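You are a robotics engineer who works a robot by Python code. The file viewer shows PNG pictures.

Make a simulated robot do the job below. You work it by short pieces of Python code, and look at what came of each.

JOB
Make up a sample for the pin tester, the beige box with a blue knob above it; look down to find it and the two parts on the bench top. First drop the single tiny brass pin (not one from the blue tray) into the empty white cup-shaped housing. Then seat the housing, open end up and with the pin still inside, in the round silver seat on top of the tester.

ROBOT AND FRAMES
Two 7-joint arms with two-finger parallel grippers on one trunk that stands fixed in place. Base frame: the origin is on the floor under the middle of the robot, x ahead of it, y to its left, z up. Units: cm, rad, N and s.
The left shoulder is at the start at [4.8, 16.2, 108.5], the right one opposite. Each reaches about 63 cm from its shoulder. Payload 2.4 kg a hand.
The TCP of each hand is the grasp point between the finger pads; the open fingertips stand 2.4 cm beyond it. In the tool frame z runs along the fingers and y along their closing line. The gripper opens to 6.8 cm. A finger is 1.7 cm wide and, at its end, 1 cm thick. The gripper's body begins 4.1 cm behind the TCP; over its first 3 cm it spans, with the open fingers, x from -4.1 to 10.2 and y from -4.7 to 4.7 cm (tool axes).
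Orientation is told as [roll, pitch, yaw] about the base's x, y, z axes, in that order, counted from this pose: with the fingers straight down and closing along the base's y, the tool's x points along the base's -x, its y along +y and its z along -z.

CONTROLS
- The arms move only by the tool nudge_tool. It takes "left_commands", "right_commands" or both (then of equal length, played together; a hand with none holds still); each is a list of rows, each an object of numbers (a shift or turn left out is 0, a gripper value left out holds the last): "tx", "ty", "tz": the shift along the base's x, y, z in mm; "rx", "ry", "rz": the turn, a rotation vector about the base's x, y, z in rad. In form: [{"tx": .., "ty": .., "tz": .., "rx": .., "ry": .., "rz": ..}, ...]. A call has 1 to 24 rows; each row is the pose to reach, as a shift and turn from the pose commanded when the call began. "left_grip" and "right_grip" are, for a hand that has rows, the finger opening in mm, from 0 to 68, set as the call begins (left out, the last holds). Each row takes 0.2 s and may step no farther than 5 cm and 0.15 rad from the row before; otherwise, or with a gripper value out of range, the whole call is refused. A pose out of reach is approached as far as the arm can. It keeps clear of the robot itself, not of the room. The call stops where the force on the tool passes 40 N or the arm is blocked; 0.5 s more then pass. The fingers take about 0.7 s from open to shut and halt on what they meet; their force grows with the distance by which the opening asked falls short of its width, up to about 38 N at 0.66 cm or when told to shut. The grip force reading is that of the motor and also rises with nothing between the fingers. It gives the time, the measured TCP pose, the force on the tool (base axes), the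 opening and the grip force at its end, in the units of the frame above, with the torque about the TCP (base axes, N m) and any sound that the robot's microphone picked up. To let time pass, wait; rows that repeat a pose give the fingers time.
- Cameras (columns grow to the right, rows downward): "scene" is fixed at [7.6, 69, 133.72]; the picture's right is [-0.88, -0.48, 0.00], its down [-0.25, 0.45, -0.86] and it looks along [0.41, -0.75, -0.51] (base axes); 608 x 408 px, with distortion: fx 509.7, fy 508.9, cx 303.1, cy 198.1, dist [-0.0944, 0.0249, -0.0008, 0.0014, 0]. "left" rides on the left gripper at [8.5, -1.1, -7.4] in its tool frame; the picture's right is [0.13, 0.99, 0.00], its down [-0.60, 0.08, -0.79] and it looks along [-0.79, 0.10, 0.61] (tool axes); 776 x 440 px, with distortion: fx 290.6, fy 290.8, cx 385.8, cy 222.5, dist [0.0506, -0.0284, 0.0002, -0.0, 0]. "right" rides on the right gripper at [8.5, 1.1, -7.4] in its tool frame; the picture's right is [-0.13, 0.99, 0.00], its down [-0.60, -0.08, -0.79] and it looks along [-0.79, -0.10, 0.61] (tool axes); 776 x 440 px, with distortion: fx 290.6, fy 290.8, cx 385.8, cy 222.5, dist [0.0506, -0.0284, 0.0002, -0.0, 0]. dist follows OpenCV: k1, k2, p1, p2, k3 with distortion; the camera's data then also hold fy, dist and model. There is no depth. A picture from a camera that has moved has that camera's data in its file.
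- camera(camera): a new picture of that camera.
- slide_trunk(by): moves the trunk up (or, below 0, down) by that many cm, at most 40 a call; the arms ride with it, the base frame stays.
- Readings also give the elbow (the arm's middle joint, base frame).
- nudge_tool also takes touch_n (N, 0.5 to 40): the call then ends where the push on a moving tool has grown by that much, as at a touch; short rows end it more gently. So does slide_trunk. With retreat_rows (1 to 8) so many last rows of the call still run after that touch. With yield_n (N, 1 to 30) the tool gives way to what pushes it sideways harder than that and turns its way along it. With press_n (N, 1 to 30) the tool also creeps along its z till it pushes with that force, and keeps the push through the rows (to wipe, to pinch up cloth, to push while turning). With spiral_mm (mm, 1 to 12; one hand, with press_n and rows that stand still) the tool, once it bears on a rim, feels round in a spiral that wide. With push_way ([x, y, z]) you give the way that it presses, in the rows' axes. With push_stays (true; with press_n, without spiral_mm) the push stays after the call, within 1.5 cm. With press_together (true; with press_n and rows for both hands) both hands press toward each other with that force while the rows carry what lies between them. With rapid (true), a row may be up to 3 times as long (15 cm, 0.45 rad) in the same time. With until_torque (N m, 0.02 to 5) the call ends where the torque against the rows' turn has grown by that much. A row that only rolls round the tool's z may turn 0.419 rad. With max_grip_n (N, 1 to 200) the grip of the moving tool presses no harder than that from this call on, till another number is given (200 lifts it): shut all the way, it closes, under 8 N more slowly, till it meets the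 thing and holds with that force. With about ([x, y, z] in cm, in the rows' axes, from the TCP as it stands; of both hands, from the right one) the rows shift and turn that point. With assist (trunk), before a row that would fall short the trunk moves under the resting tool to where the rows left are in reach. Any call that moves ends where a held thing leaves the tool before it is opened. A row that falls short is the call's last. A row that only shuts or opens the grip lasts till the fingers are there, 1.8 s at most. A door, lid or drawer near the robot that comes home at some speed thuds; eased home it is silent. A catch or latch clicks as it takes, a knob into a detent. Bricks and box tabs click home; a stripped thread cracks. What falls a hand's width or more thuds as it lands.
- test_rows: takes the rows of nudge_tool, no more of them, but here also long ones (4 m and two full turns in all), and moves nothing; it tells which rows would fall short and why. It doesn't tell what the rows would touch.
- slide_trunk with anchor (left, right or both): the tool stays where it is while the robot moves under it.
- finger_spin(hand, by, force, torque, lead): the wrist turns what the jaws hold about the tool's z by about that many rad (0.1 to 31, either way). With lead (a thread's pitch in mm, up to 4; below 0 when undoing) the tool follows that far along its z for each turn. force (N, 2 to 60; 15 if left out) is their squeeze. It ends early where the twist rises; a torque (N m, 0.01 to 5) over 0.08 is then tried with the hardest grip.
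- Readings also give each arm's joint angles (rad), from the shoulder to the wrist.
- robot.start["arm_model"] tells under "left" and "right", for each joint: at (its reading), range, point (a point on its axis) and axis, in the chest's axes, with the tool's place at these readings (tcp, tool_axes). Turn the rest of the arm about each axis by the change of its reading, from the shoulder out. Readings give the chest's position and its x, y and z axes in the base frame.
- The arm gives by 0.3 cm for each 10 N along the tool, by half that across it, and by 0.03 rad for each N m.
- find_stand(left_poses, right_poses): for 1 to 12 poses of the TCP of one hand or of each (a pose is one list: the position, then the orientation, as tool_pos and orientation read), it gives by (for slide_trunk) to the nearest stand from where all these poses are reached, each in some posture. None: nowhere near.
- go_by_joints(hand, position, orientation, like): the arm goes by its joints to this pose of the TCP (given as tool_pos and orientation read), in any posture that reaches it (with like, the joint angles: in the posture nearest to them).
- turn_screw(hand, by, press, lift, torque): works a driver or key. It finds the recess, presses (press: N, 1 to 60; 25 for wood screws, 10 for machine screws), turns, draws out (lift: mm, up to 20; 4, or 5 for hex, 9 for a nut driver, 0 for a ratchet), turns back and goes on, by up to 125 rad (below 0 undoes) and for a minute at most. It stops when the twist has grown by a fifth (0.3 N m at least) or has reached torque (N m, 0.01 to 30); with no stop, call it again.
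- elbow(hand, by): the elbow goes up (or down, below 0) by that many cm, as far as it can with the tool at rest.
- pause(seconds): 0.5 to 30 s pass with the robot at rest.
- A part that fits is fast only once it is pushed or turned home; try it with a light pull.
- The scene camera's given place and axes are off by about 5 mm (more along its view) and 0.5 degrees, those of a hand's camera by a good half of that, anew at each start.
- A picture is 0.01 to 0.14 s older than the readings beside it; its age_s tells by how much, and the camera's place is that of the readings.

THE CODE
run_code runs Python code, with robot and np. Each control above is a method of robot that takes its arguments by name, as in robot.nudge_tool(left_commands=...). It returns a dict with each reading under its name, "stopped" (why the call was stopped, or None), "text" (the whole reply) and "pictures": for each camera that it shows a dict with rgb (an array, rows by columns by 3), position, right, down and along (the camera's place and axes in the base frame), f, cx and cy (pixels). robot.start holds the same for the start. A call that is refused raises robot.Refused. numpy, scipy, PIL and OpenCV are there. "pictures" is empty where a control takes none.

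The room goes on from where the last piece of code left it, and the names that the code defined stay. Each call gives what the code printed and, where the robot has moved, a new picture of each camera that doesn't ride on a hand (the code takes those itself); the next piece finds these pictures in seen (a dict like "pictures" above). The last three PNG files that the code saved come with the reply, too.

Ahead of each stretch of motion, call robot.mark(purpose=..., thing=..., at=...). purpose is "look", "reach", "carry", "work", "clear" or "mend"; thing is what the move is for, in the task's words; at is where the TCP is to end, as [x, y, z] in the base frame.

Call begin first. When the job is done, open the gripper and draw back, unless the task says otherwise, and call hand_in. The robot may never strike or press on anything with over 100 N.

Request:
begin()

```text
The code runs in /workdir/runs/start0.
t: 0.0
left_tool_pos: [31.38, 27.03, 116.49]
left_orientation: [-0.003, 0.004, 0.001]
left_contact_force: [0.7, 0.6, -0.5]
left_ft_torque: [0.0, 0.01, 0.01]
left_grip_width: 6.79
left_grasp_force: 0.0
left_joint angles: [-0.11, 2.339, 0.618, 1.484, 2.32, -1.855, 0.36]
left_elbow: [10.64, 32.36, 125.31]
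right_tool_pos: [32.83, 1.47, 115.62]
right_orientation: [0.001, 0.0, -0.003]
right_contact_force: [0.0, 0.4, 0.4]
right_ft_torque: [0.01, 0.0, -0.03]
right_grip_width: 6.82
right_grasp_force: 0.2
right_joint angles: [2.248, 0.134, -1.321, 1.258, -1.094, 2.009, -1.836]
right_elbow: [24.61, -16.92, 121.92]
trunk travel left (down, up): [-30.0, 55.0]
chest position: [3.41, 0.23, 108.71]
chest axes: [[0.9929, -0.0004, -0.1187], [0.0002, 1.0, -0.0017], [0.1187, 0.0016, 0.9929]]
at 0 s; pictures: scene
```

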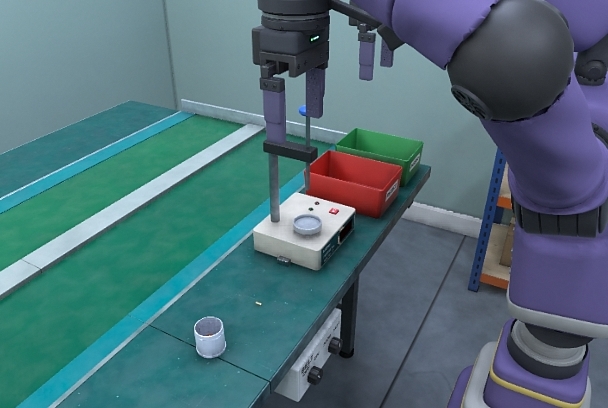

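```python
from PIL import Image
import cv2
print(robot.start.keys())
P={}
for c in ['scene','left','right']:
    r=robot.camera(camera=c)
    p=r['pictures'][c]; P[c]=p
    print(c,{k:v for k,v in p.items() if k!='rgb'})
    im=Image.fromarray(p['rgb']); im=im.resize((im.width*2,im.height*2),Image.LANCZOS); im.save(c+'.png')
print(robot.start['arm_model'])
```

```text
dict_keys(['stopped', 'text', 't', 'left_tool_pos', 'left_orientation', 'left_contact_force', 'left_ft_torque', 'left_grip_width', 'left_grasp_force', 'left_joint angles', 'left_elbow', 'right_tool_pos', 'right_orientation', 'right_contact_force', 'right_ft_torque', 'right_grip_width', 'right_grasp_force', 'right_joint angles', 'right_elbow', 'trunk travel left (down, up)', 'chest position', 'chest axes', 'pictures', 'arm_model'])
scene {'position': array([  7.6 ,  69.  , 133.72]), 'right': array([-0.8764, -0.4817,  0.    ]), 'down': array([-0.2456,  0.4469, -0.8602]), 'along': array([ 0.4143, -0.7539, -0.5099]), 'f': 509.7, 'cx': 303.1, 'cy': 198.1, 'fy': 508.9, 'dist': array([-0.0944,  0.0249, -0.0008,  0.0014,  0.    ]), 'model': 'radial', 'age_s': 0.025}
left {'position': array([ 23.04,  26.06, 123.74]), 'right': array([-0.1297,  0.9915, -0.0013]), 'down': array([0.6051, 0.0801, 0.7921]), 'along': array([ 0.7855,  0.1019, -0.6104]), 'f': 290.6, 'cx': 385.8, 'cy': 222.5, 'fy': 290.8, 'dist': array([ 0.0506, -0.0284,  0.0002, -0.    ,  0.    ]), 'model': 'radial', 'age_s': 0.044}
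right {'position': array([ 24.28,   2.66, 123.02]), 'right': array([ 1.308e-01,  9.914e-01, -3.000e-04]), 'down': array([ 0.6037, -0.0794,  0.7933]), 'along': array([ 0.7864, -0.104 , -0.6088]), 'f': 290.6, 'cx': 385.8, 'cy': 222.5, 'fy': 290.8, 'dist': array([ 0.0506, -0.0284,  0.0002, -0.    ,  0.    ]), 'model': 'radial', 'age_s': 0.03}
{'left': {'at': [-0.10943, 2.33822, 0.61697, 1.4837, 2.32042, -1.85459, 0.35919], 'range': [[-1.15192, 2.96706], [-0.40143, 2.56563], [-2.56563, 2.56563], [0.03491, 2.51327], [-2.86234, 2.86234], [-2.00713, 2.00713], [-3.00197, 3.00197]], 'point': [[1.5, 9.93, 0.01], [1.49, 16.04, 0.02], [2.01, 21.2, 4.98], [5.47, 32.18, 17.42], [11.52, 31.75, 21.89], [24.4, 26.68, 27.7], [25.08, 26.69, 22.24]], 'axis': [[0.0002, -1.0, -0.0017], [0.9945, 0.0004, -0.1046], [-0.0725, -0.7185, -0.6917], [0.5139, 0.5674, -0.6433], [-0.8578, 0.3381, -0.387], [-0.3486, -0.9362, -0.0452], [-0.1224, -0.0023, 0.9925]], 'slides': [False, False, False, False, False, False, False], 'tcp': [26.43, 26.72, 11.22], 'tool_axes': [[-0.9925, -0.0001, -0.1224], [-0.0004, 1.0, 0.0023], [0.1224, 0.0023, -0.9925]]}, 'right': {'at': [2.24729, 0.13422, -1.32191, 1.25908, -1.0945, 2.00905, -1.83626], 'range': [[-1.15192, 2.96706], [-0.40143, 2.56563], [-2.56563, 2.56563], [0.03491, 2.51327], [-2.86234, 2.86234], [-2.00713, 2.00713], [-3.00197, 3.00197]], 'point': [[1.5, -10.29, -0.03], [1.5, -16.41, -0.04], [7.03, -17.37, 4.44], [19.77, -17.11, 15.6], [23.04, -12.06, 20.14], [25.81, 1.04, 26.93], [26.48, 1.06, 21.48]], 'axis': [[0.0002, -1.0, -0.0017], [0.6297, 0.0014, -0.7768], [0.7699, -0.1347, 0.6238], [-0.6359, -0.2454, 0.7318], [0.1843, 0.8724, 0.4527], [-0.9576, 0.2631, -0.1174], [0.1224, 0.0027, -0.9925]], 'slides': [False, False, False, False, False, False, False], 'tcp':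 [27.84, 1.09, 10.46], 'tool_axes': [[-0.9925, 0.0009, -0.1224], [0.0005, 1.0, 0.0028], [0.1224, 0.0027, -0.9925]]}}
at 0 s; pictures: scene.png, left.png, right.png
```

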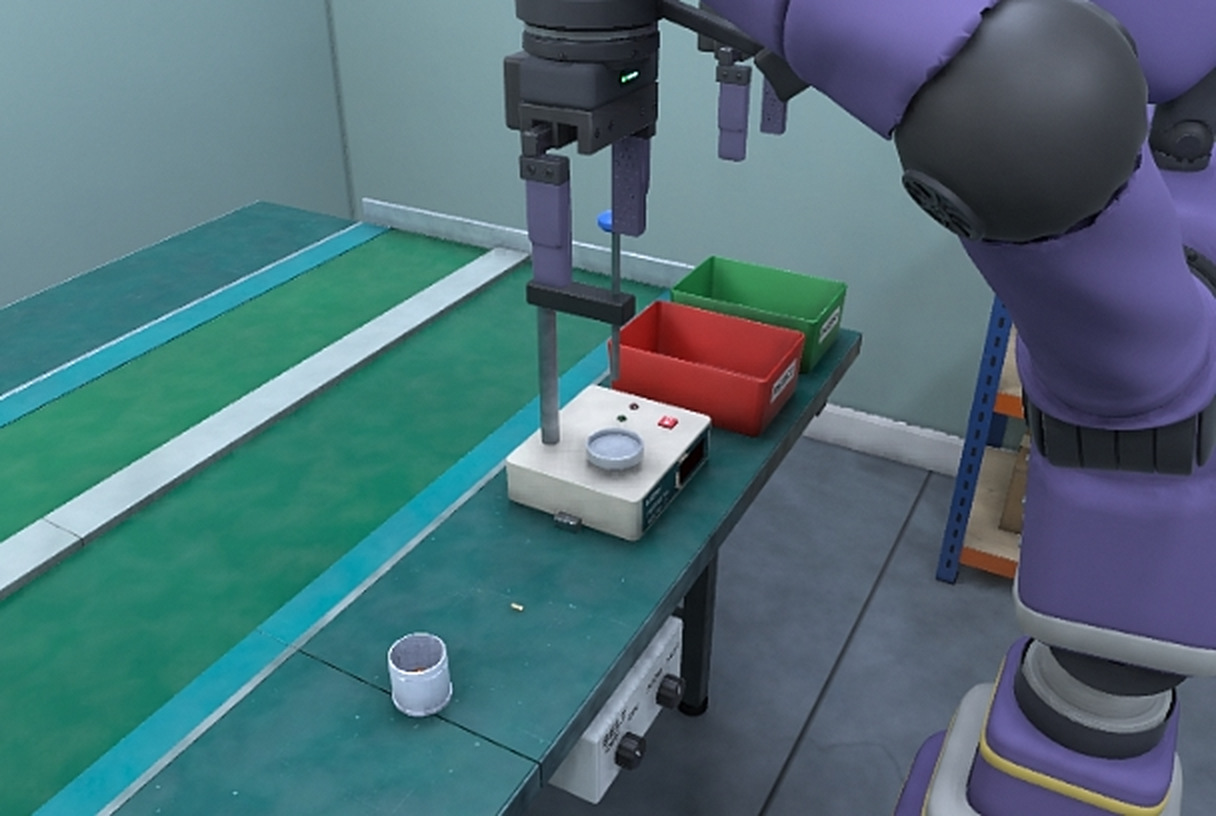

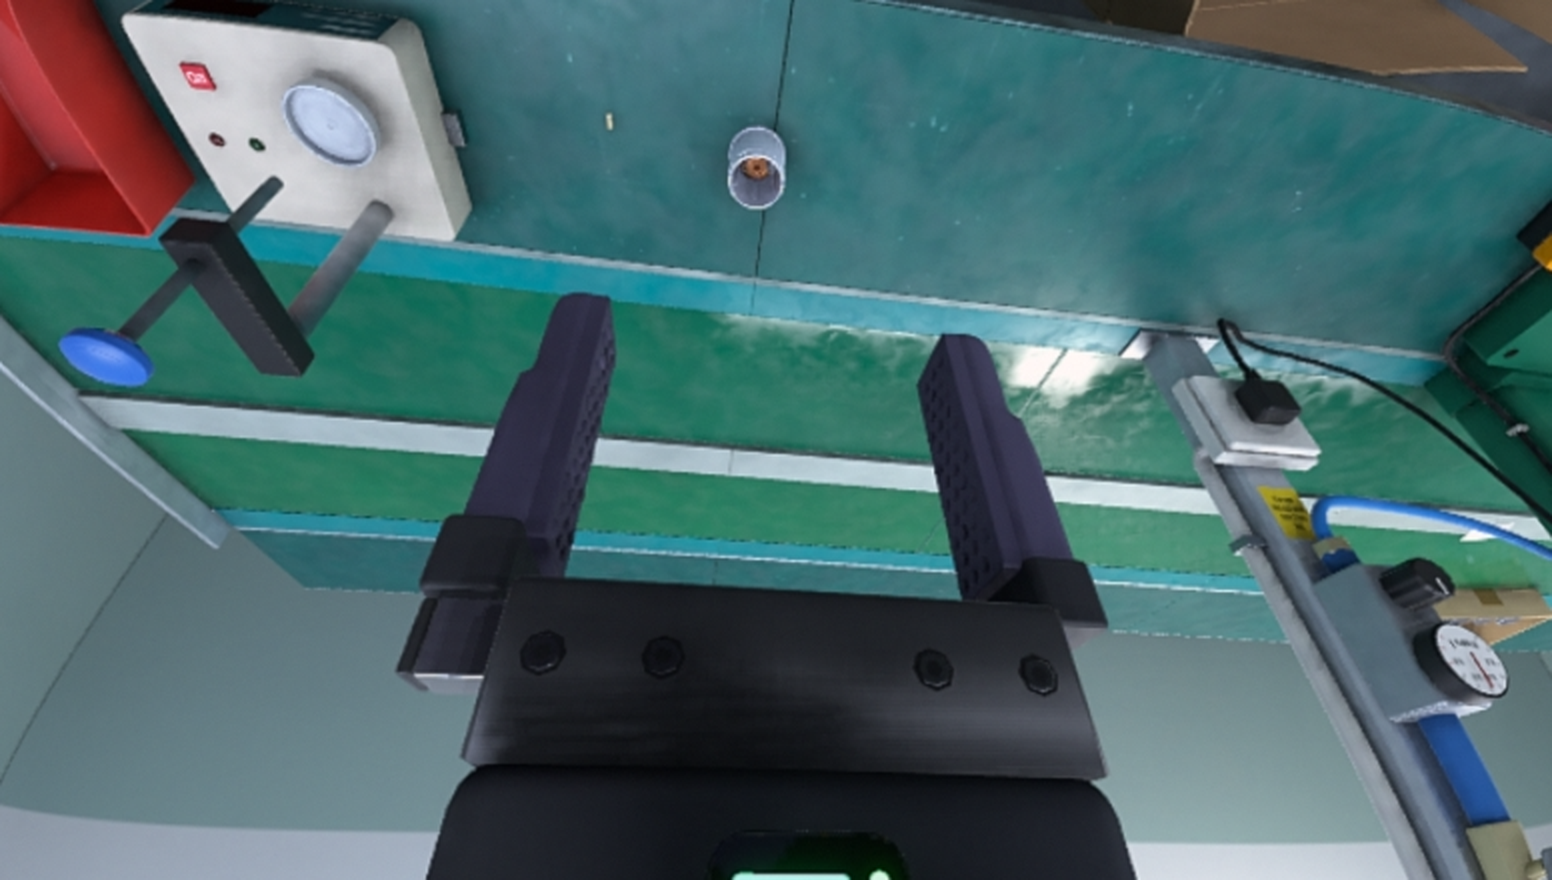

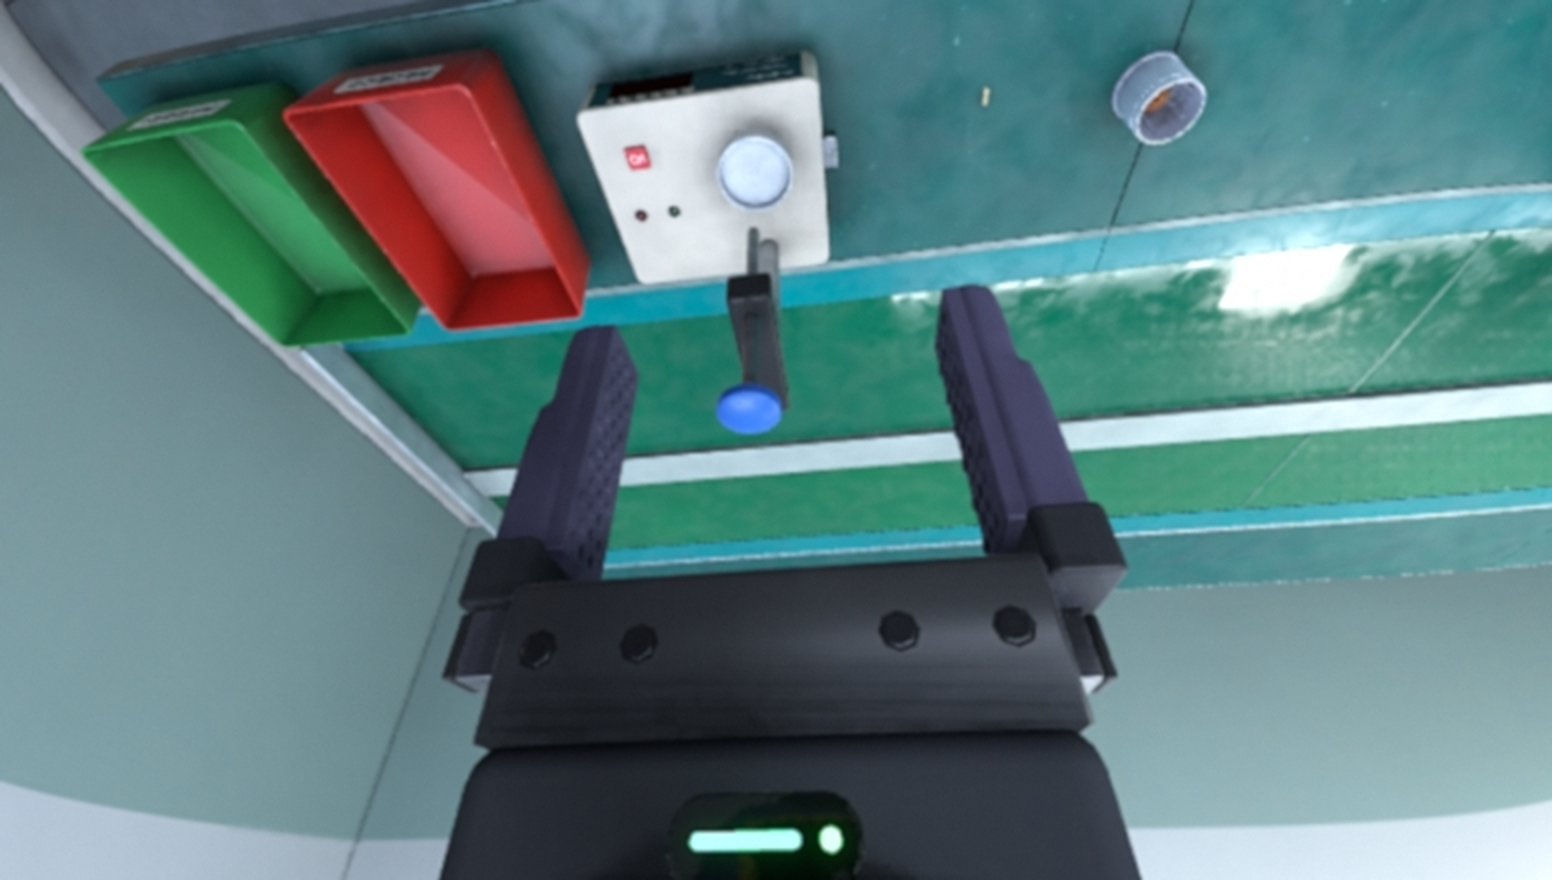

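```python
def crop(p,box,s,name=None):
    im=Image.fromarray(p['rgb']).crop(box); im=im.resize((im.width*s,im.height*s),Image.BICUBIC)
    if name: im.save(name)
    return im
crop(P['scene'],(180,190,370,370),6,'a.png')
crop(P['left'],(120,10,420,130),5,'b.png')
crop(P['right'],(340,10,620,150),5,'c.png')
```

```text
at 0 s; pictures: a.png, b.png, c.png
```

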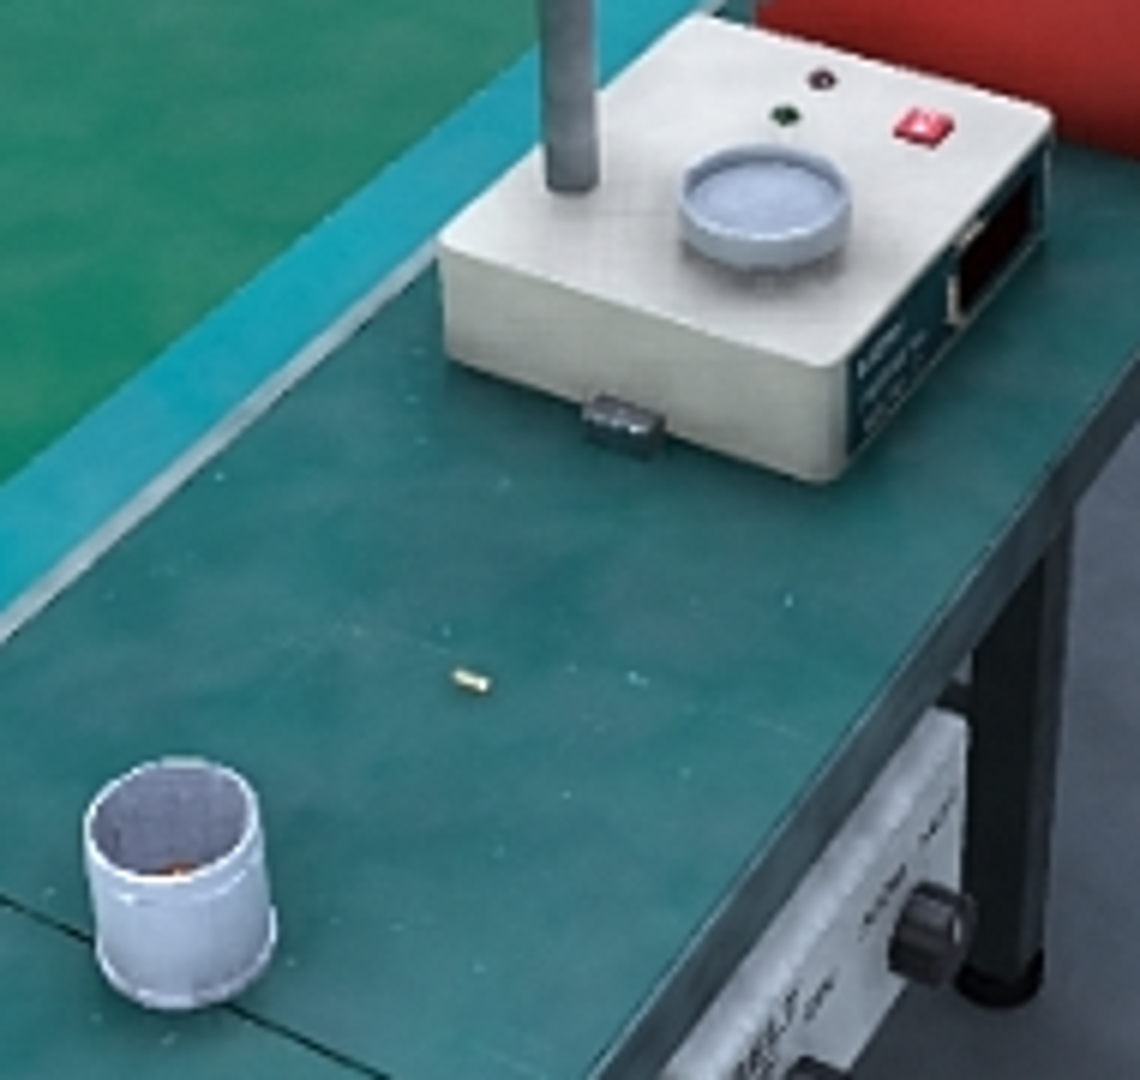

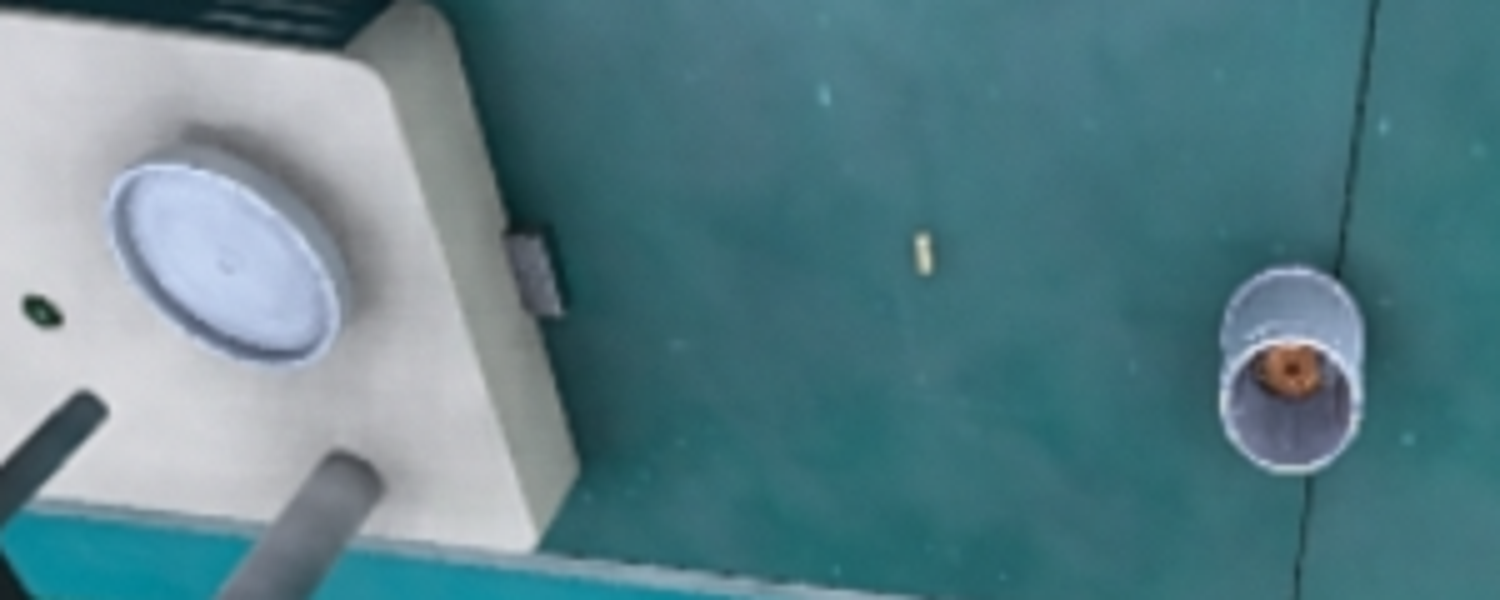

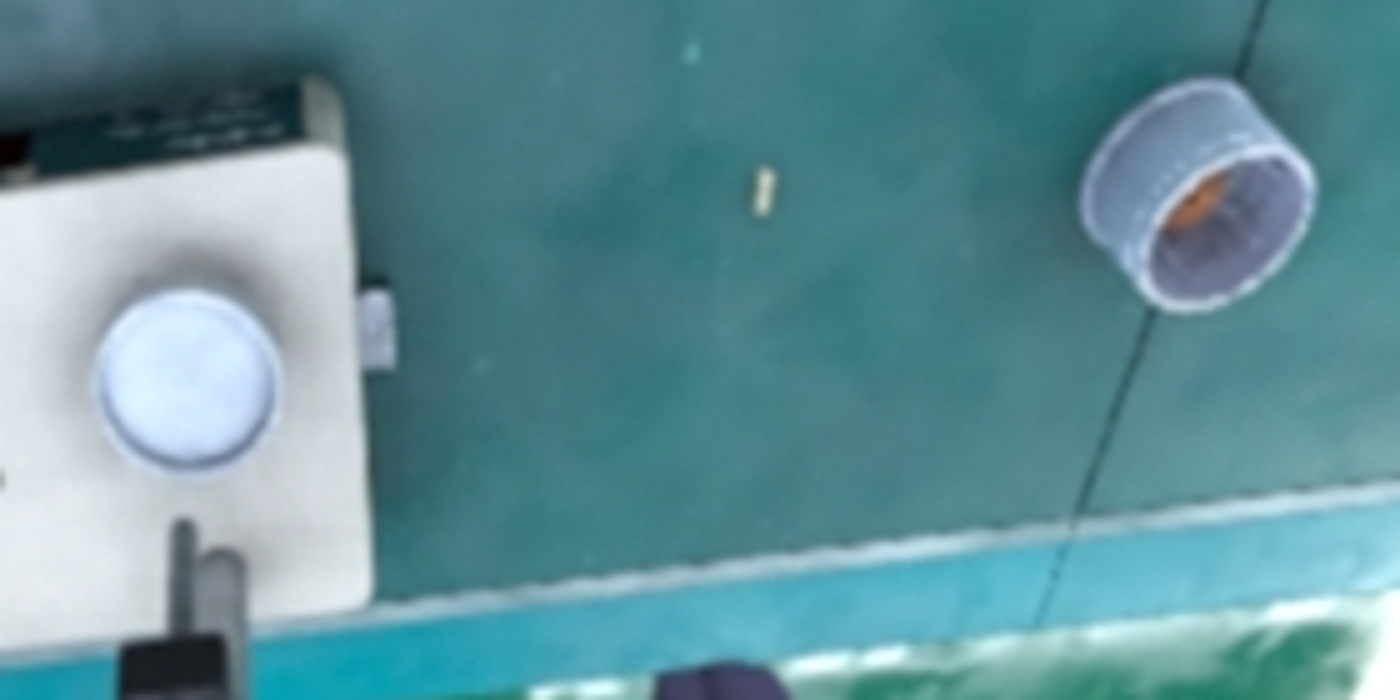

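```python
def K(p): return np.array([[p['f'],0,p['cx']],[0,p.get('fy',p['f']),p['cy']],[0,0,1.]])
def Rm(p): return np.array([p['right'],p['down'],p['along']])
def ray(p,uv):
    n=cv2.undistortPointsIter(np.array([[uv]],float),K(p),np.array(p['dist'],float),None,None,(3,100,1e-10))[0,0]
    d=Rm(p).T@np.array([n[0],n[1],1.]); return np.array(p['position'],float),d/np.linalg.norm(d)
def proj(p,X):
    X=np.atleast_2d(np.array(X,float)); c=(X-p['position'])@Rm(p).T
    uv,_=cv2.projectPoints(c,np.zeros(3),np.zeros(3),K(p),np.array(p['dist'],float)); return uv[:,0]
def tri(obs):
    A=np.zeros((3,3));b=np.zeros(3);rs=[]
    for p,uv in obs:
        o,d=ray(p,uv);M=np.eye(3)-np.outer(d,d);A+=M;b+=M@o;rs.append((o,M))
    X=np.linalg.solve(A,b); return X.round(2),[round(float(np.linalg.norm(M@(X-o))),2) for o,M in rs]
def onz(p,uv,z):
    o,d=ray(p,uv); return o+d*(z-o[2])/d[2]
S=lambda x,y:(P['scene'],(180+(x+.5)/6-.5,190+(y+.5)/6-.5))
L=lambda x,y:(P['left'],(120+(x+.5)/5-.5,10+(y+.5)/5-.5))
R=lambda x,y:(P['right'],(340+(x+.5)/5-.5,10+(y+.5)/5-.5))
for n,o in dict(pin=[S(471,681),L(924,254),R(765,192)],
 pin_near=[S(488,686),L(922,233),R(767,168)],pin_far=[S(455,676),L(926,275),R(762,216)],
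 rim=[S(172,818),L(1290,405),R(1226,228)],
 seat=[S(766,192),L(223,264),R(187,382)],
 corner=[S(828,362),L(372,68),R(338,150)],
 corner2=[S(440,243),L(533,550),R(370,602)],
 speck=[S(789,599),L(824,95),R(692,51)],
 post=[S(573,183),L(352,478),R(222,570)]).items():
    print(n,tri(o),tri(o[1:]))
S2=lambda x,y:(P['scene'],((x+.5)/2-.5,(y+.5)/2-.5))
L2=lambda x,y:(P['left'],((x+.5)/2-.5,(y+.5)/2-.5))
R2=lambda x,y:(P['right'],((x+.5)/2-.5,(y+.5)/2-.5))
print('probe tip',tri([L(93,403),R(183,527)]), tri([L(93,403),R(183,527),S2(616,385)]))
print('knob',tri([L2(106,357),R2(749,409)]))
print('bar near top',tri([L2(200,240),R2(749,291)]))
```

```text
pin (array([45.62, 16.05, 74.89]), [0.26, 0.25, 0.06]) (array([45.62, 16.04, 75.2 ]), [0.12, 0.12])
pin_near (array([45.  , 16.02, 74.9 ]), [0.19, 0.24, 0.06]) (array([45.01, 16.02, 75.11]), [0.14, 0.14])
pin_far (array([46.23, 16.05, 74.87]), [0.34, 0.28, 0.1]) (array([46.26, 16.05, 75.23]), [0.1, 0.1])
rim (array([46.54, 27.79, 79.2 ]), [0.21, 0.29, 0.08]) (array([46.63, 27.8 , 79.25]), [0.19, 0.19])
seat (array([45.63, -1.57, 81.31]), [0.24, 0.24, 0.12]) (array([45.43, -1.41, 81.91]), [0.05, 0.05])
corner (array([40.91,  3.24, 79.44]), [0.19, 0.18, 0.11]) (array([40.82,  3.33, 79.94]), [0.02, 0.02])
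corner2 (array([54.89,  3.29, 79.46]), [0.47, 0.38, 0.21]) (array([54.55,  3.43, 80.32]), [0.08, 0.08])
speck (array([39.24, 13.15, 78.7 ]), [2.17, 1.74, 1.09]) (array([41.72, 13.5 , 74.87]), [0.11, 0.11])
post (array([52.94, -1.61, 79.52]), [0.45, 0.37, 0.2]) (array([52.62, -1.39, 80.39]), [0.08, 0.08])
probe tip (array([45.55, -1.4 , 88.95]), [0.06, 0.06]) (array([45.86, -1.71, 87.91]), [0.48, 0.3, 0.61])
knob (array([ 45.41,  -1.27, 104.34]), [0.03, 0.03])
bar near top (array([44.76, -1.35, 96.2 ]), [0.11, 0.11])
at 0 s; pictures: none, as the robot has not moved
```

```python
from scipy.spatial.transform import Rotation as Rot
from PIL import ImageDraw
R0=np.diag([-1.,1,-1])
def toolR(o): return Rot.from_euler('xyz',o).as_matrix()@R0
st=robot.start
def overlay(p,box,s,polys,name,col=None):
    im=crop(p,box,s); d=ImageDraw.Draw(im)
    cols=['red','yellow','cyan','magenta','lime','orange']
    for i,pl in enumerate(polys):
        uv=(proj(p,pl)-np.array(box[:2])+.5)*s-.5
        c=col or cols[i%6]
        if len(uv)==1: x,y=uv[0]; d.ellipse([x-2,y-2,x+2,y+2],outline=c)
        else: d.line([tuple(q) for q in uv],fill=c,width=1)
    im.save(name); return im
def T(pts,pos,o): return np.array(pts,float)@toolR(o).T+np.array(pos)
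def rect(x0,x1,y0,y1,z): return [[x0,y0,z],[x1,y0,z],[x1,y1,z],[x0,y1,z],[x0,y0,z]]
pos,o=st['left_tool_pos'],st['left_orientation']
pl=[T(rect(-4.1,10.2,-4.7,4.7,-4.1),pos,o),T(rect(-4.1,10.2,-4.7,4.7,-7.1),pos,o),T(rect(-.85,.85,3.4,4.4,2.4),pos,o),T(rect(-.85,.85,-3.4,-4.4,2.4),pos,o),T(rect(-2,2,-3.7,3.7,-4.1),pos,o)]
overlay(P['scene'],(230,0,430,170),6,pl,'a.png')
overlay(P['left'],(180,120,580,420),3,pl[2:],'b.png')
for uv in [(860,0),(1186,38),(1400,85),(1550,130)]: print(onz(*L2(*uv),75).round(1))
for uv in [(105,78),(300,38),(520,2)]: print(onz(*R2(*uv),75).round(1))
for uv in [(860,335),(700,565),(540,765)]: print(onz(*S2(*uv),75).round(1))
```

```text
[35.6 33.7 75. ]
[34.9 57.2 75. ]
[35.3 75.4 75. ]
[35.5 91.7 75. ]
[ 35.4 -48.8  75. ]
[ 35.4 -32.2  75. ]
[ 35.5 -16.   75. ]
[ 34.6 -46.7  75. ]
[34.   3.9 75. ]
[34.8 29.3 75. ]
at 0 s; pictures: a.png, b.png
```

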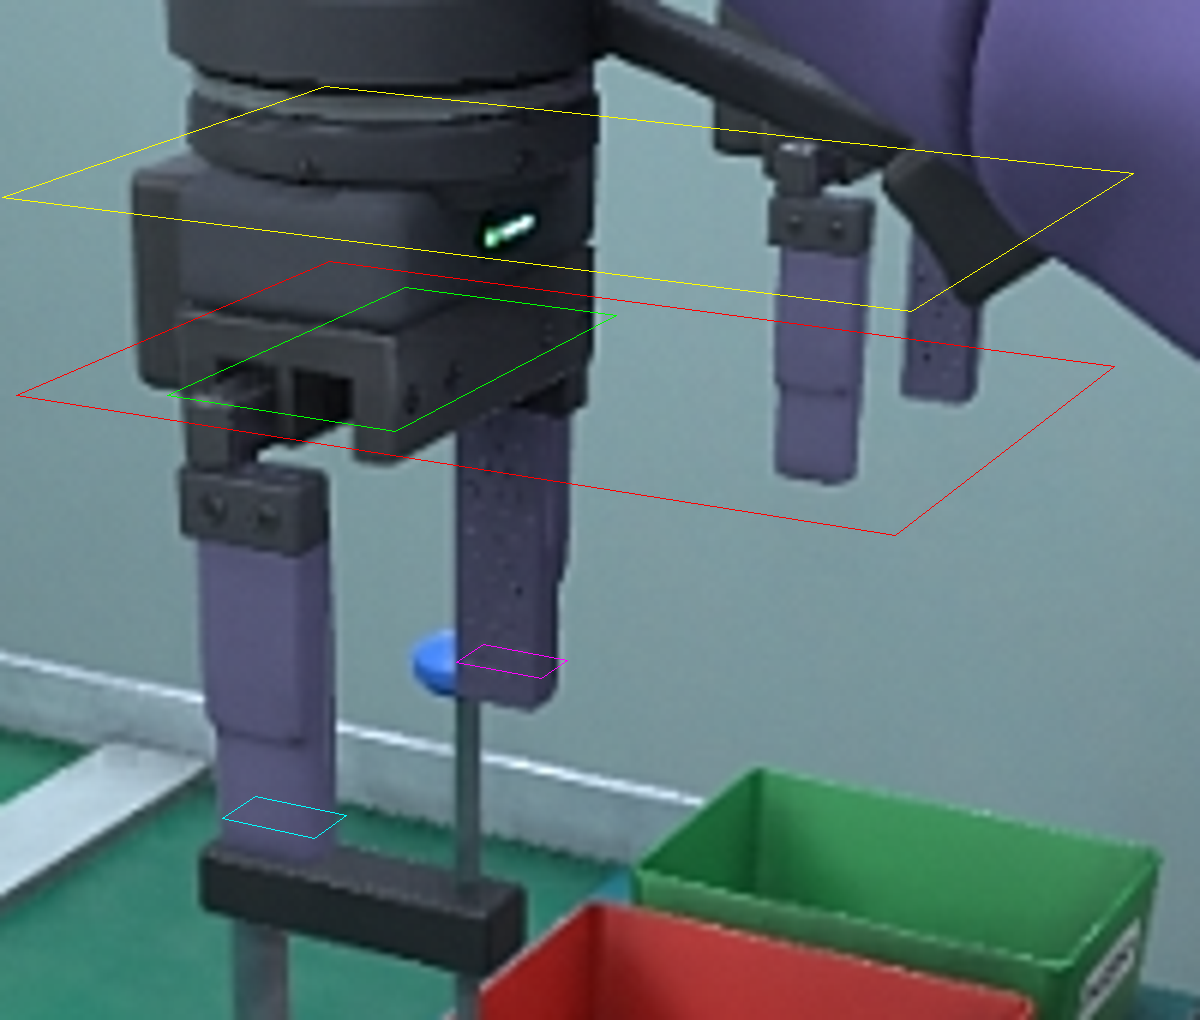

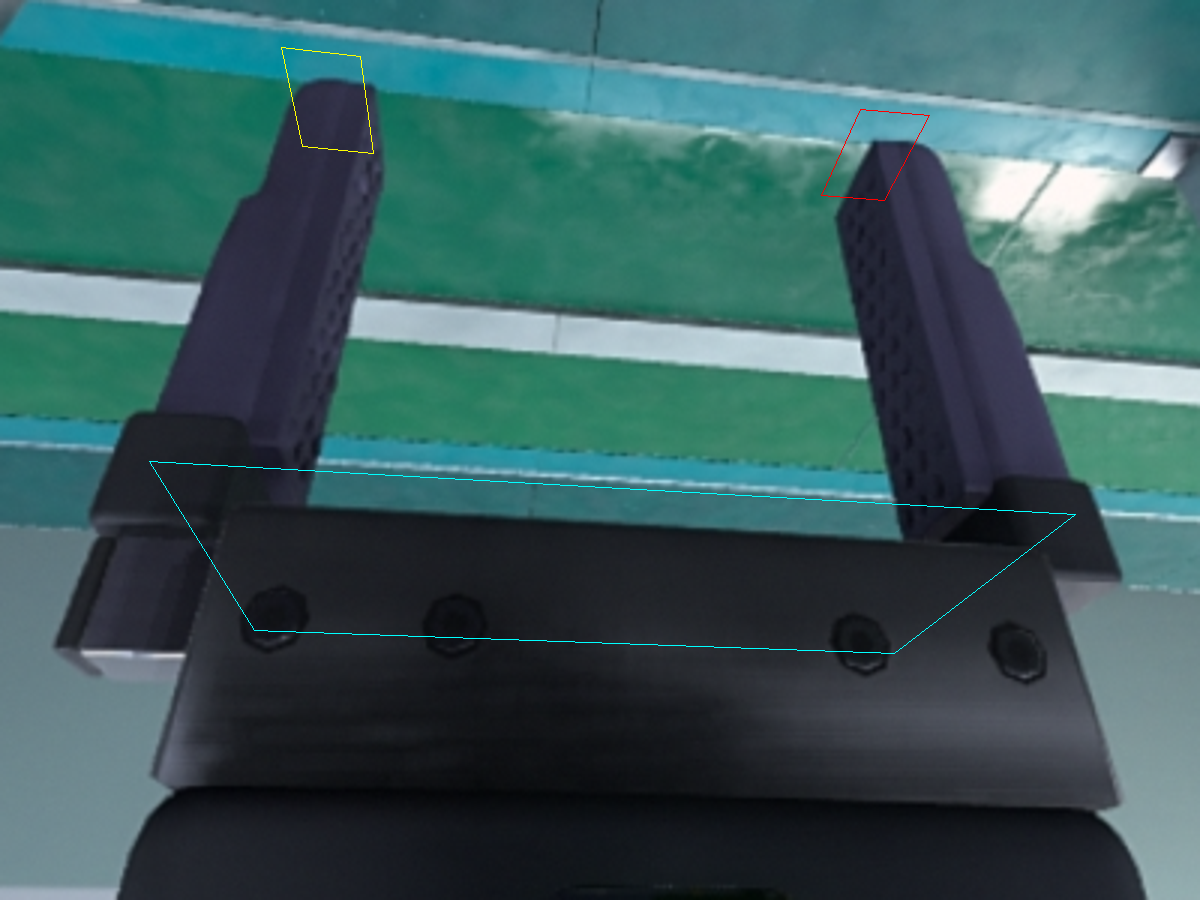

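```python
def enh(p,box,s,g=0.6):
    a=np.array(crop(p,box,s)).astype(float)/255; return Image.fromarray((a**g*255).astype(np.uint8))
def hcat(ims,name):
    W=sum(i.width for i in ims);H=max(i.height for i in ims);o=Image.new('RGB',(W,H));x=0
    for i in ims:o.paste(i,(x,0));x+=i.width
    o.save(name)
hcat([enh(P['left'],(250,135,320,215),10),enh(P['left'],(450,150,520,230),10)],'a.png')
hcat([enh(P['right'],(260,150,330,230),10),enh(P['right'],(455,130,525,210),10)],'b.png')
enh(P['scene'],(240,0,420,160),8).save('c.png')
```

```text
at 0 s; pictures: a.png, b.png, c.png
```

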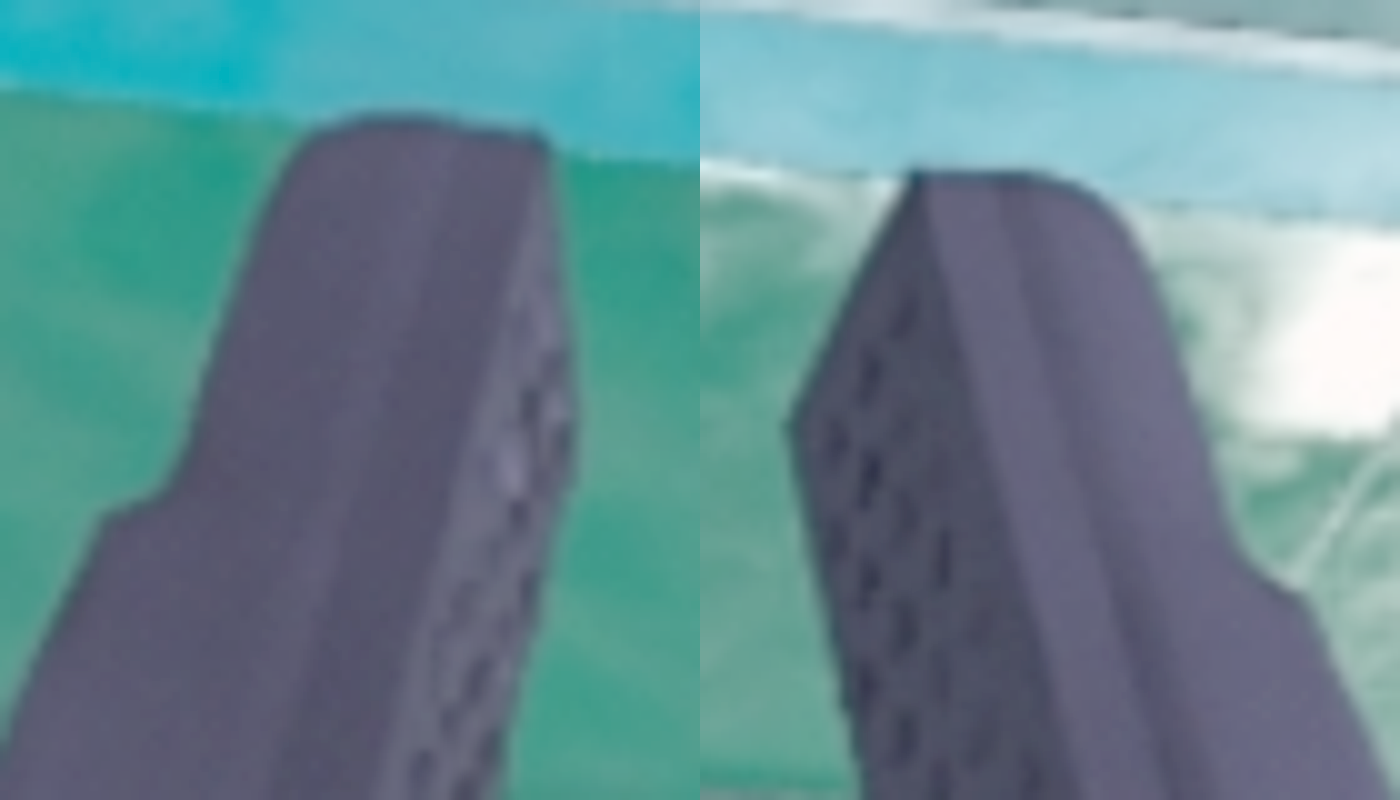

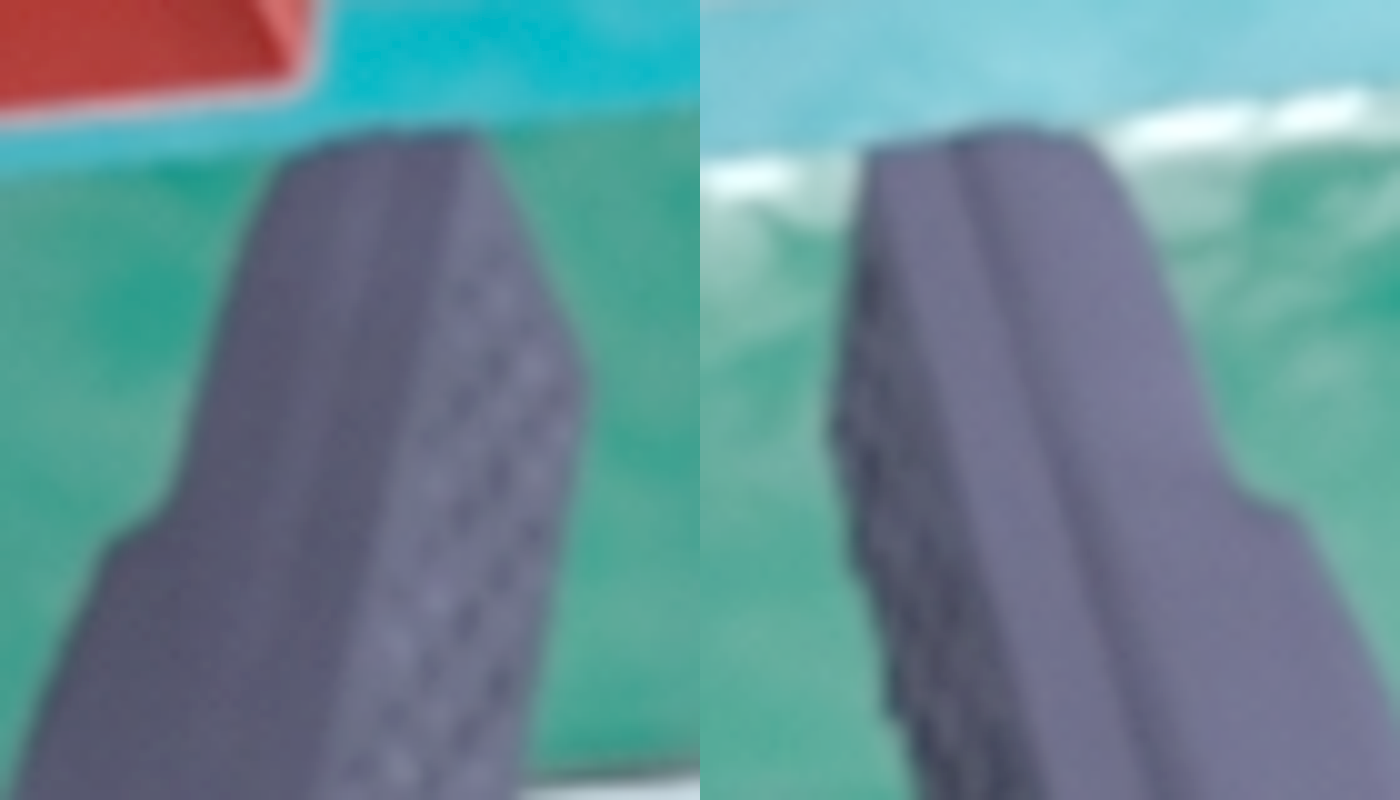

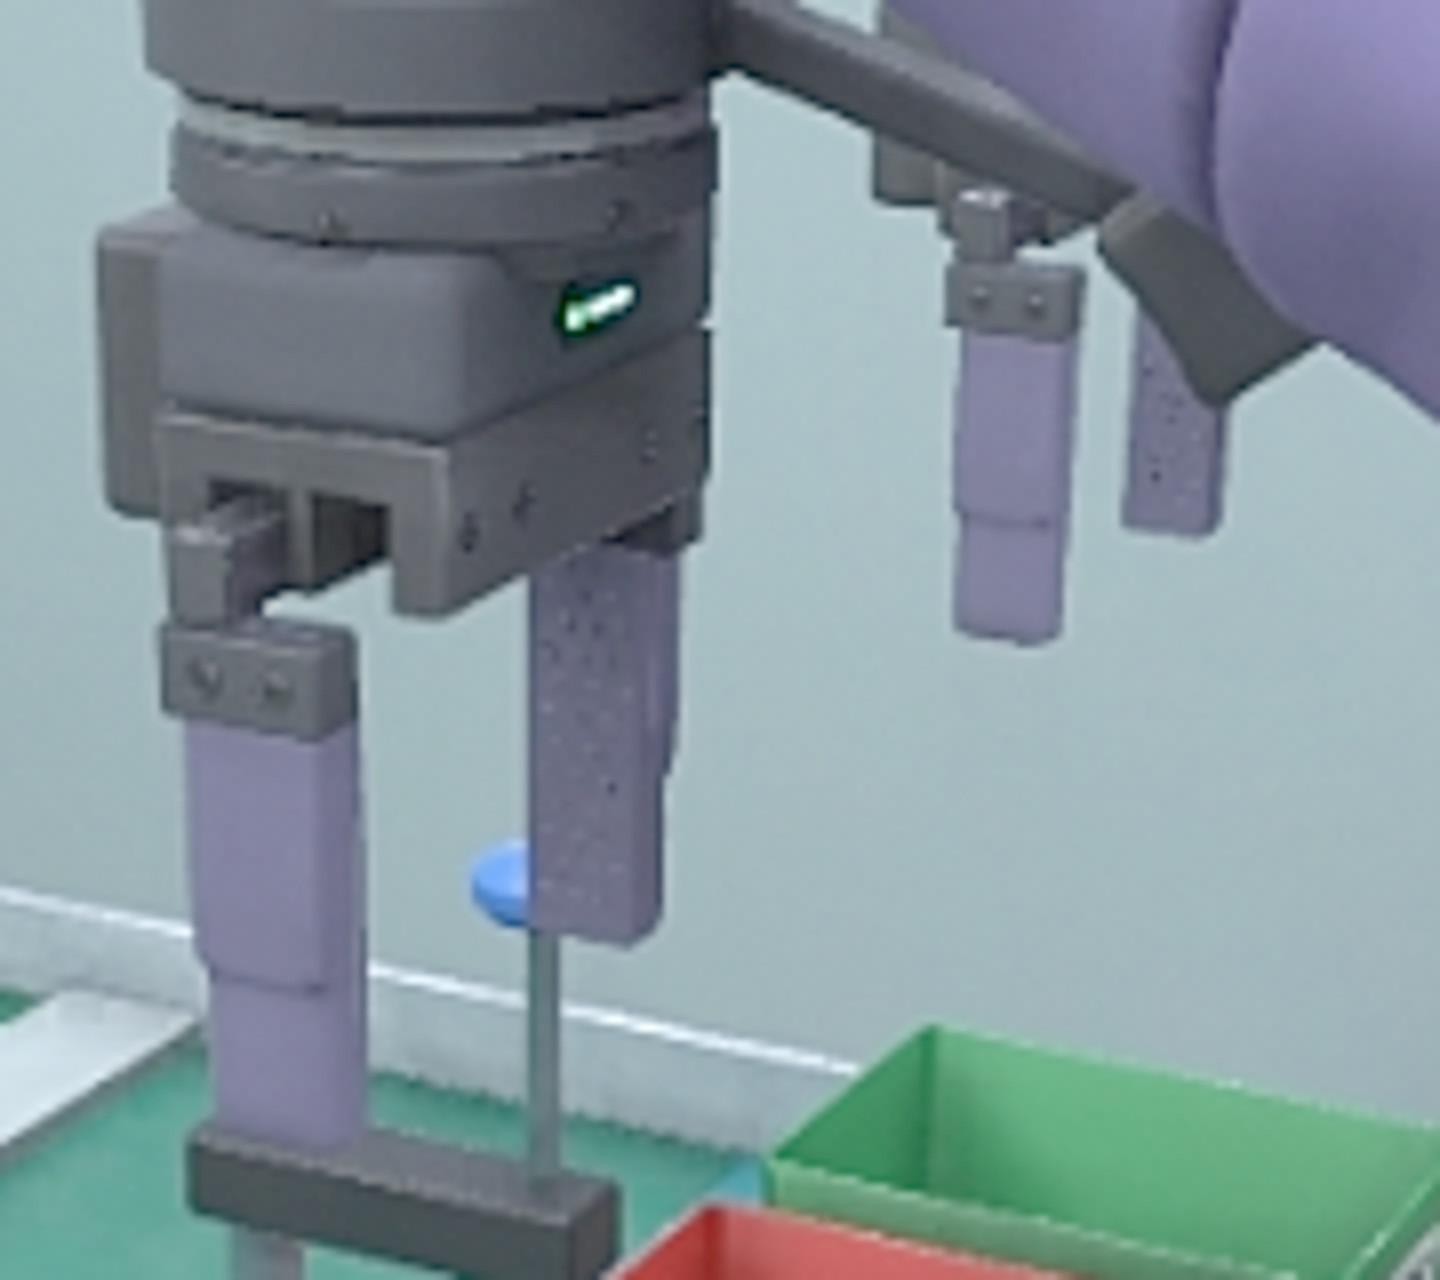

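```python
from scipy.optimize import least_squares
def cp(x0,y0,s): return lambda x,y:(x0+(x+.5)/s-.5,y0+(y+.5)/s-.5)
def corr(p,c):
    q=dict(p); Rc=Rm(p); Rn=Rot.from_rotvec(c[3:]).as_matrix()@Rc
    q['position']=np.array(p['position'])+Rc.T@c[:3]; q['right'],q['down'],q['along']=Rn; return q
P['scene']['cam']='scene';P['left']['cam']='left';P['right']['cam']='right'
lp,lo,rp,ro=st['left_tool_pos'],st['left_orientation'],st['right_tool_pos'],st['right_orientation']
known=[ # picture, uv, sx, y, pose
(P['left'],cp(250,135,10)(548,135),1,-3.395,lp,lo),(P['left'],cp(250,135,10)(580,450),-1,-3.395,lp,lo),
(P['left'],cp(450,150,10)(215,172),1,3.395,lp,lo),(P['left'],cp(450,150,10)(88,425),-1,3.395,lp,lo),
(P['right'],cp(260,150,10)(482,130),1,-3.4,rp,ro),(P['right'],cp(260,150,10)(592,380),-1,-3.4,rp,ro),
(P['right'],cp(455,130,10)(168,150),1,3.4,rp,ro),(P['right'],cp(455,130,10)(126,430),-1,3.4,rp,ro),
(P['scene'],cp(240,0,8)(533,930),-1,-3.395,lp,lo),(P['scene'],cp(240,0,8)(630,948),1,-3.395,lp,lo),
(P['scene'],cp(240,0,8)(1123,525),-1,-3.4,rp,ro),(P['scene'],cp(240,0,8)(1200,537),1,-3.4,rp,ro)]
pts=dict(pin=[S(471,681),L(924,254),R(765,192)],
 rim=[S(172,818),L(1290,405),R(1226,228)],
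 seat=[S(766,192),L(223,264),R(187,382)],
 corner=[S(828,362),L(372,68),R(338,150)],
 corner2=[S(440,243),L(533,550),R(370,602)],
 speck=[L(824,95),R(692,51),S(636,678)],
 ledg=[S(786,115),L(42,311),R2(674,211)],ledr=[S(821,79),L2(216,140),R2(641,215)],
 btn=[S(924,124),L2(197,77),R2(637,158)],
 knob=[L2(106,357),R2(749,409),(P['scene'],cp(240,0,8)(537,883))],
 probe=[L(93,403),R(183,527)])
CI={'scene':0,'left':1,'right':2}
def BA(pts,known,verbose=True):
    names=list(pts); X0=np.array([tri(pts[n])[0] for n in names])
    sig=np.array([[.5,.5,.8,.009,.009,.009],[.25,.25,.35,.005,.005,.005],[.25,.25,.35,.005,.005,.005]]).ravel()
    def f(v,det=False):
        C=v[:18].reshape(3,6);w=v[18];tz=v[19];X=v[20:].reshape(-1,3);r=[v[:18]/sig,[(w-.8)/.05,(tz-2.35)/.05]];D={}
        for i,(p,uv,sx,y,ps,o) in enumerate(known):
            e=proj(corr(p,C[CI[p['cam']]]),T([[sx*w,y,tz]],ps,o))[0]-uv; r.append(e/1.0);D['k%d'%i]=e.round(1)
        for n,x in zip(names,X):
            D[n]=[]
            for p,uv in pts[n]:
                e=proj(corr(p,C[CI[p['cam']]]),x)[0]-uv; r.append(e/.5);D[n].append(e.round(1).tolist())
        return D if det else np.concatenate(r)
    s=least_squares(f,np.r_[np.zeros(18),.8,2.35,X0.ravel()],loss='soft_l1',x_scale=np.r_[sig,.05,.05,np.ones(X0.size)*.3])
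    C=s.x[:18].reshape(3,6);X=dict(zip(names,s.x[20:].reshape(-1,3)))
    if verbose:
        print(C.round(4),s.x[18:20]);D=f(s.x,True)
        for k in D: print(k,X[k].round(2) if k in X else '',D[k])
    return C,X
C,X=BA(pts,known)
cc=lambda p:corr(p,C[CI[p['cam']]])
# hand camera body / side box in tool frame
def intool(uv,y):
    o,d=ray(cc(P['scene']),uv);Rt=toolR(lo);o=Rt.T@(o-lp);d=Rt.T@d;return (o+d*(y-o[1])/d[1]).round(2)
c8=cp(240,0,8)
for n,uv in dict(camlow=(1220,408),camback=(1318,343),camfront=(1100,245),side_lo=(108,510),side_hi=(98,235),rail=(445,612)).items():
    print(n,[intool(c8(*uv),y).tolist() for y in (-3,-1,1,3)])
```

```text
[[ 4.100e-02 -2.879e-01 -4.731e-01 -4.700e-03 -6.000e-04  1.900e-03]
 [-1.870e-01 -3.255e-01  1.079e-01 -1.600e-03 -1.000e-03  5.300e-03]
 [-2.195e-01 -8.940e-02  7.290e-02  1.000e-04 -6.000e-04 -4.800e-03]] [0.77801526 2.34165855]
k0  [-0.2  0.6]
k1  [-0.1 -2. ]
k2  [ 0.  -0.2]
k3  [0.2 0.2]
k4  [-0.1 -0.6]
k5  [ 0.4 -0. ]
k6  [-0.5 -0.1]
k7  [0.1 0.5]
k8  [-0.5 -0.4]
k9  [ 0.2 -0.1]
k10  [-0.6 -0.2]
k11  [-0.4 -0.2]
pin [45.39 15.86 75.43] [[-0.1, -0.1], [0.0, -0.0], [-0.0, -0.1]]
rim [46.38 27.51 79.53] [[0.3, 0.3], [-0.1, 0.1], [0.1, 0.2]]
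seat [45.28 -1.48 82.02] [[0.2, 0.3], [-0.1, 0.0], [0.1, 0.2]]
corner [40.65  3.25 80.15] [[0.0, 0.1], [-0.1, 0.4], [0.0, -0.3]]
corner2 [54.52  3.28 80.1 ] [[-0.2, -0.7], [0.4, -0.2], [-0.2, -0.2]]
speck [41.48 13.34 75.24] [[-0.2, -0.0], [0.1, -0.0], [-0.2, 0.1]]
ledg [48.31 -8.39 80.28] [[-0.1, 0.0], [-0.1, -0.0], [0.0, -0.0]]
ledr [ 48.32 -11.07  80.33] [[0.2, -0.1], [0.2, -0.2], [-0.1, 0.2]]
btn [43.92 -9.9  80.42] [[-0.2, 0.0], [-0.1, -0.1], [0.0, 0.0]]
knob [ 45.48  -1.49 104.1 ] [[0.1, 0.2], [-0.0, 0.0], [0.6, 0.2]]
probe [45.47 -1.53 88.87] [[0.0, -0.1], [0.0, 0.1]]
camlow [[8.5, -3.0, -5.9], [9.18, -1.0, -6.43], [9.87, 1.0, -6.95], [10.56, 3.0, -7.48]]
camback [[9.6, -3.0, -6.78], [10.24, -1.0, -7.27], [10.87, 1.0, -7.75], [11.51, 3.0, -8.24]]
camfront [[6.91, -3.0, -7.59], [7.66, -1.0, -8.04], [8.42, 1.0, -8.49], [9.17, 3.0, -8.94]]
side_lo [[-7.03, -3.0, -2.66], [-5.66, -1.0, -3.33], [-4.28, 1.0, -4.0], [-2.91, 3.0, -4.67]]
side_hi [[-6.98, -3.0, -6.33], [-5.61, -1.0, -6.84], [-4.24, 1.0, -7.34], [-2.87, 3.0, -7.85]]
rail [[-1.81, -3.0, -1.98], [-0.66, -1.0, -2.68], [0.48, 1.0, -3.38], [1.62, 3.0, -4.08]]
at 0 s; pictures: none, as the robot has not moved
```

```python
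def circ(c,r,n=72):
    a=np.linspace(0,2*np.pi,n+1);return np.c_[c[0]+r*np.cos(a),c[1]+r*np.sin(a),np.full(n+1,c[2])]
def ov(p,center,half,s,pl):
    u,v=proj(p,center)[0];b=(int(u-half),int(v-half),int(u-half)+2*half,int(v-half)+2*half);return overlay(p,b,s,pl,'tmp.jpg')
h=X['rim'];se=X['seat']
pl=[circ(h,2.3),circ(h,2.05),circ([h[0],h[1],75.2],2.5)]
hcat([ov(cc(P[c]),[h[0],h[1],77.5],28,10,pl) for c in P],'a.png')
pl=[circ(se,2.95),circ(se,2.65),circ([se[0],se[1],81.3],2.65)]
hcat([ov(cc(P[c]),se,28,10,pl) for c in P],'b.png')
```

```text
at 0 s; pictures: a.png, b.png
```

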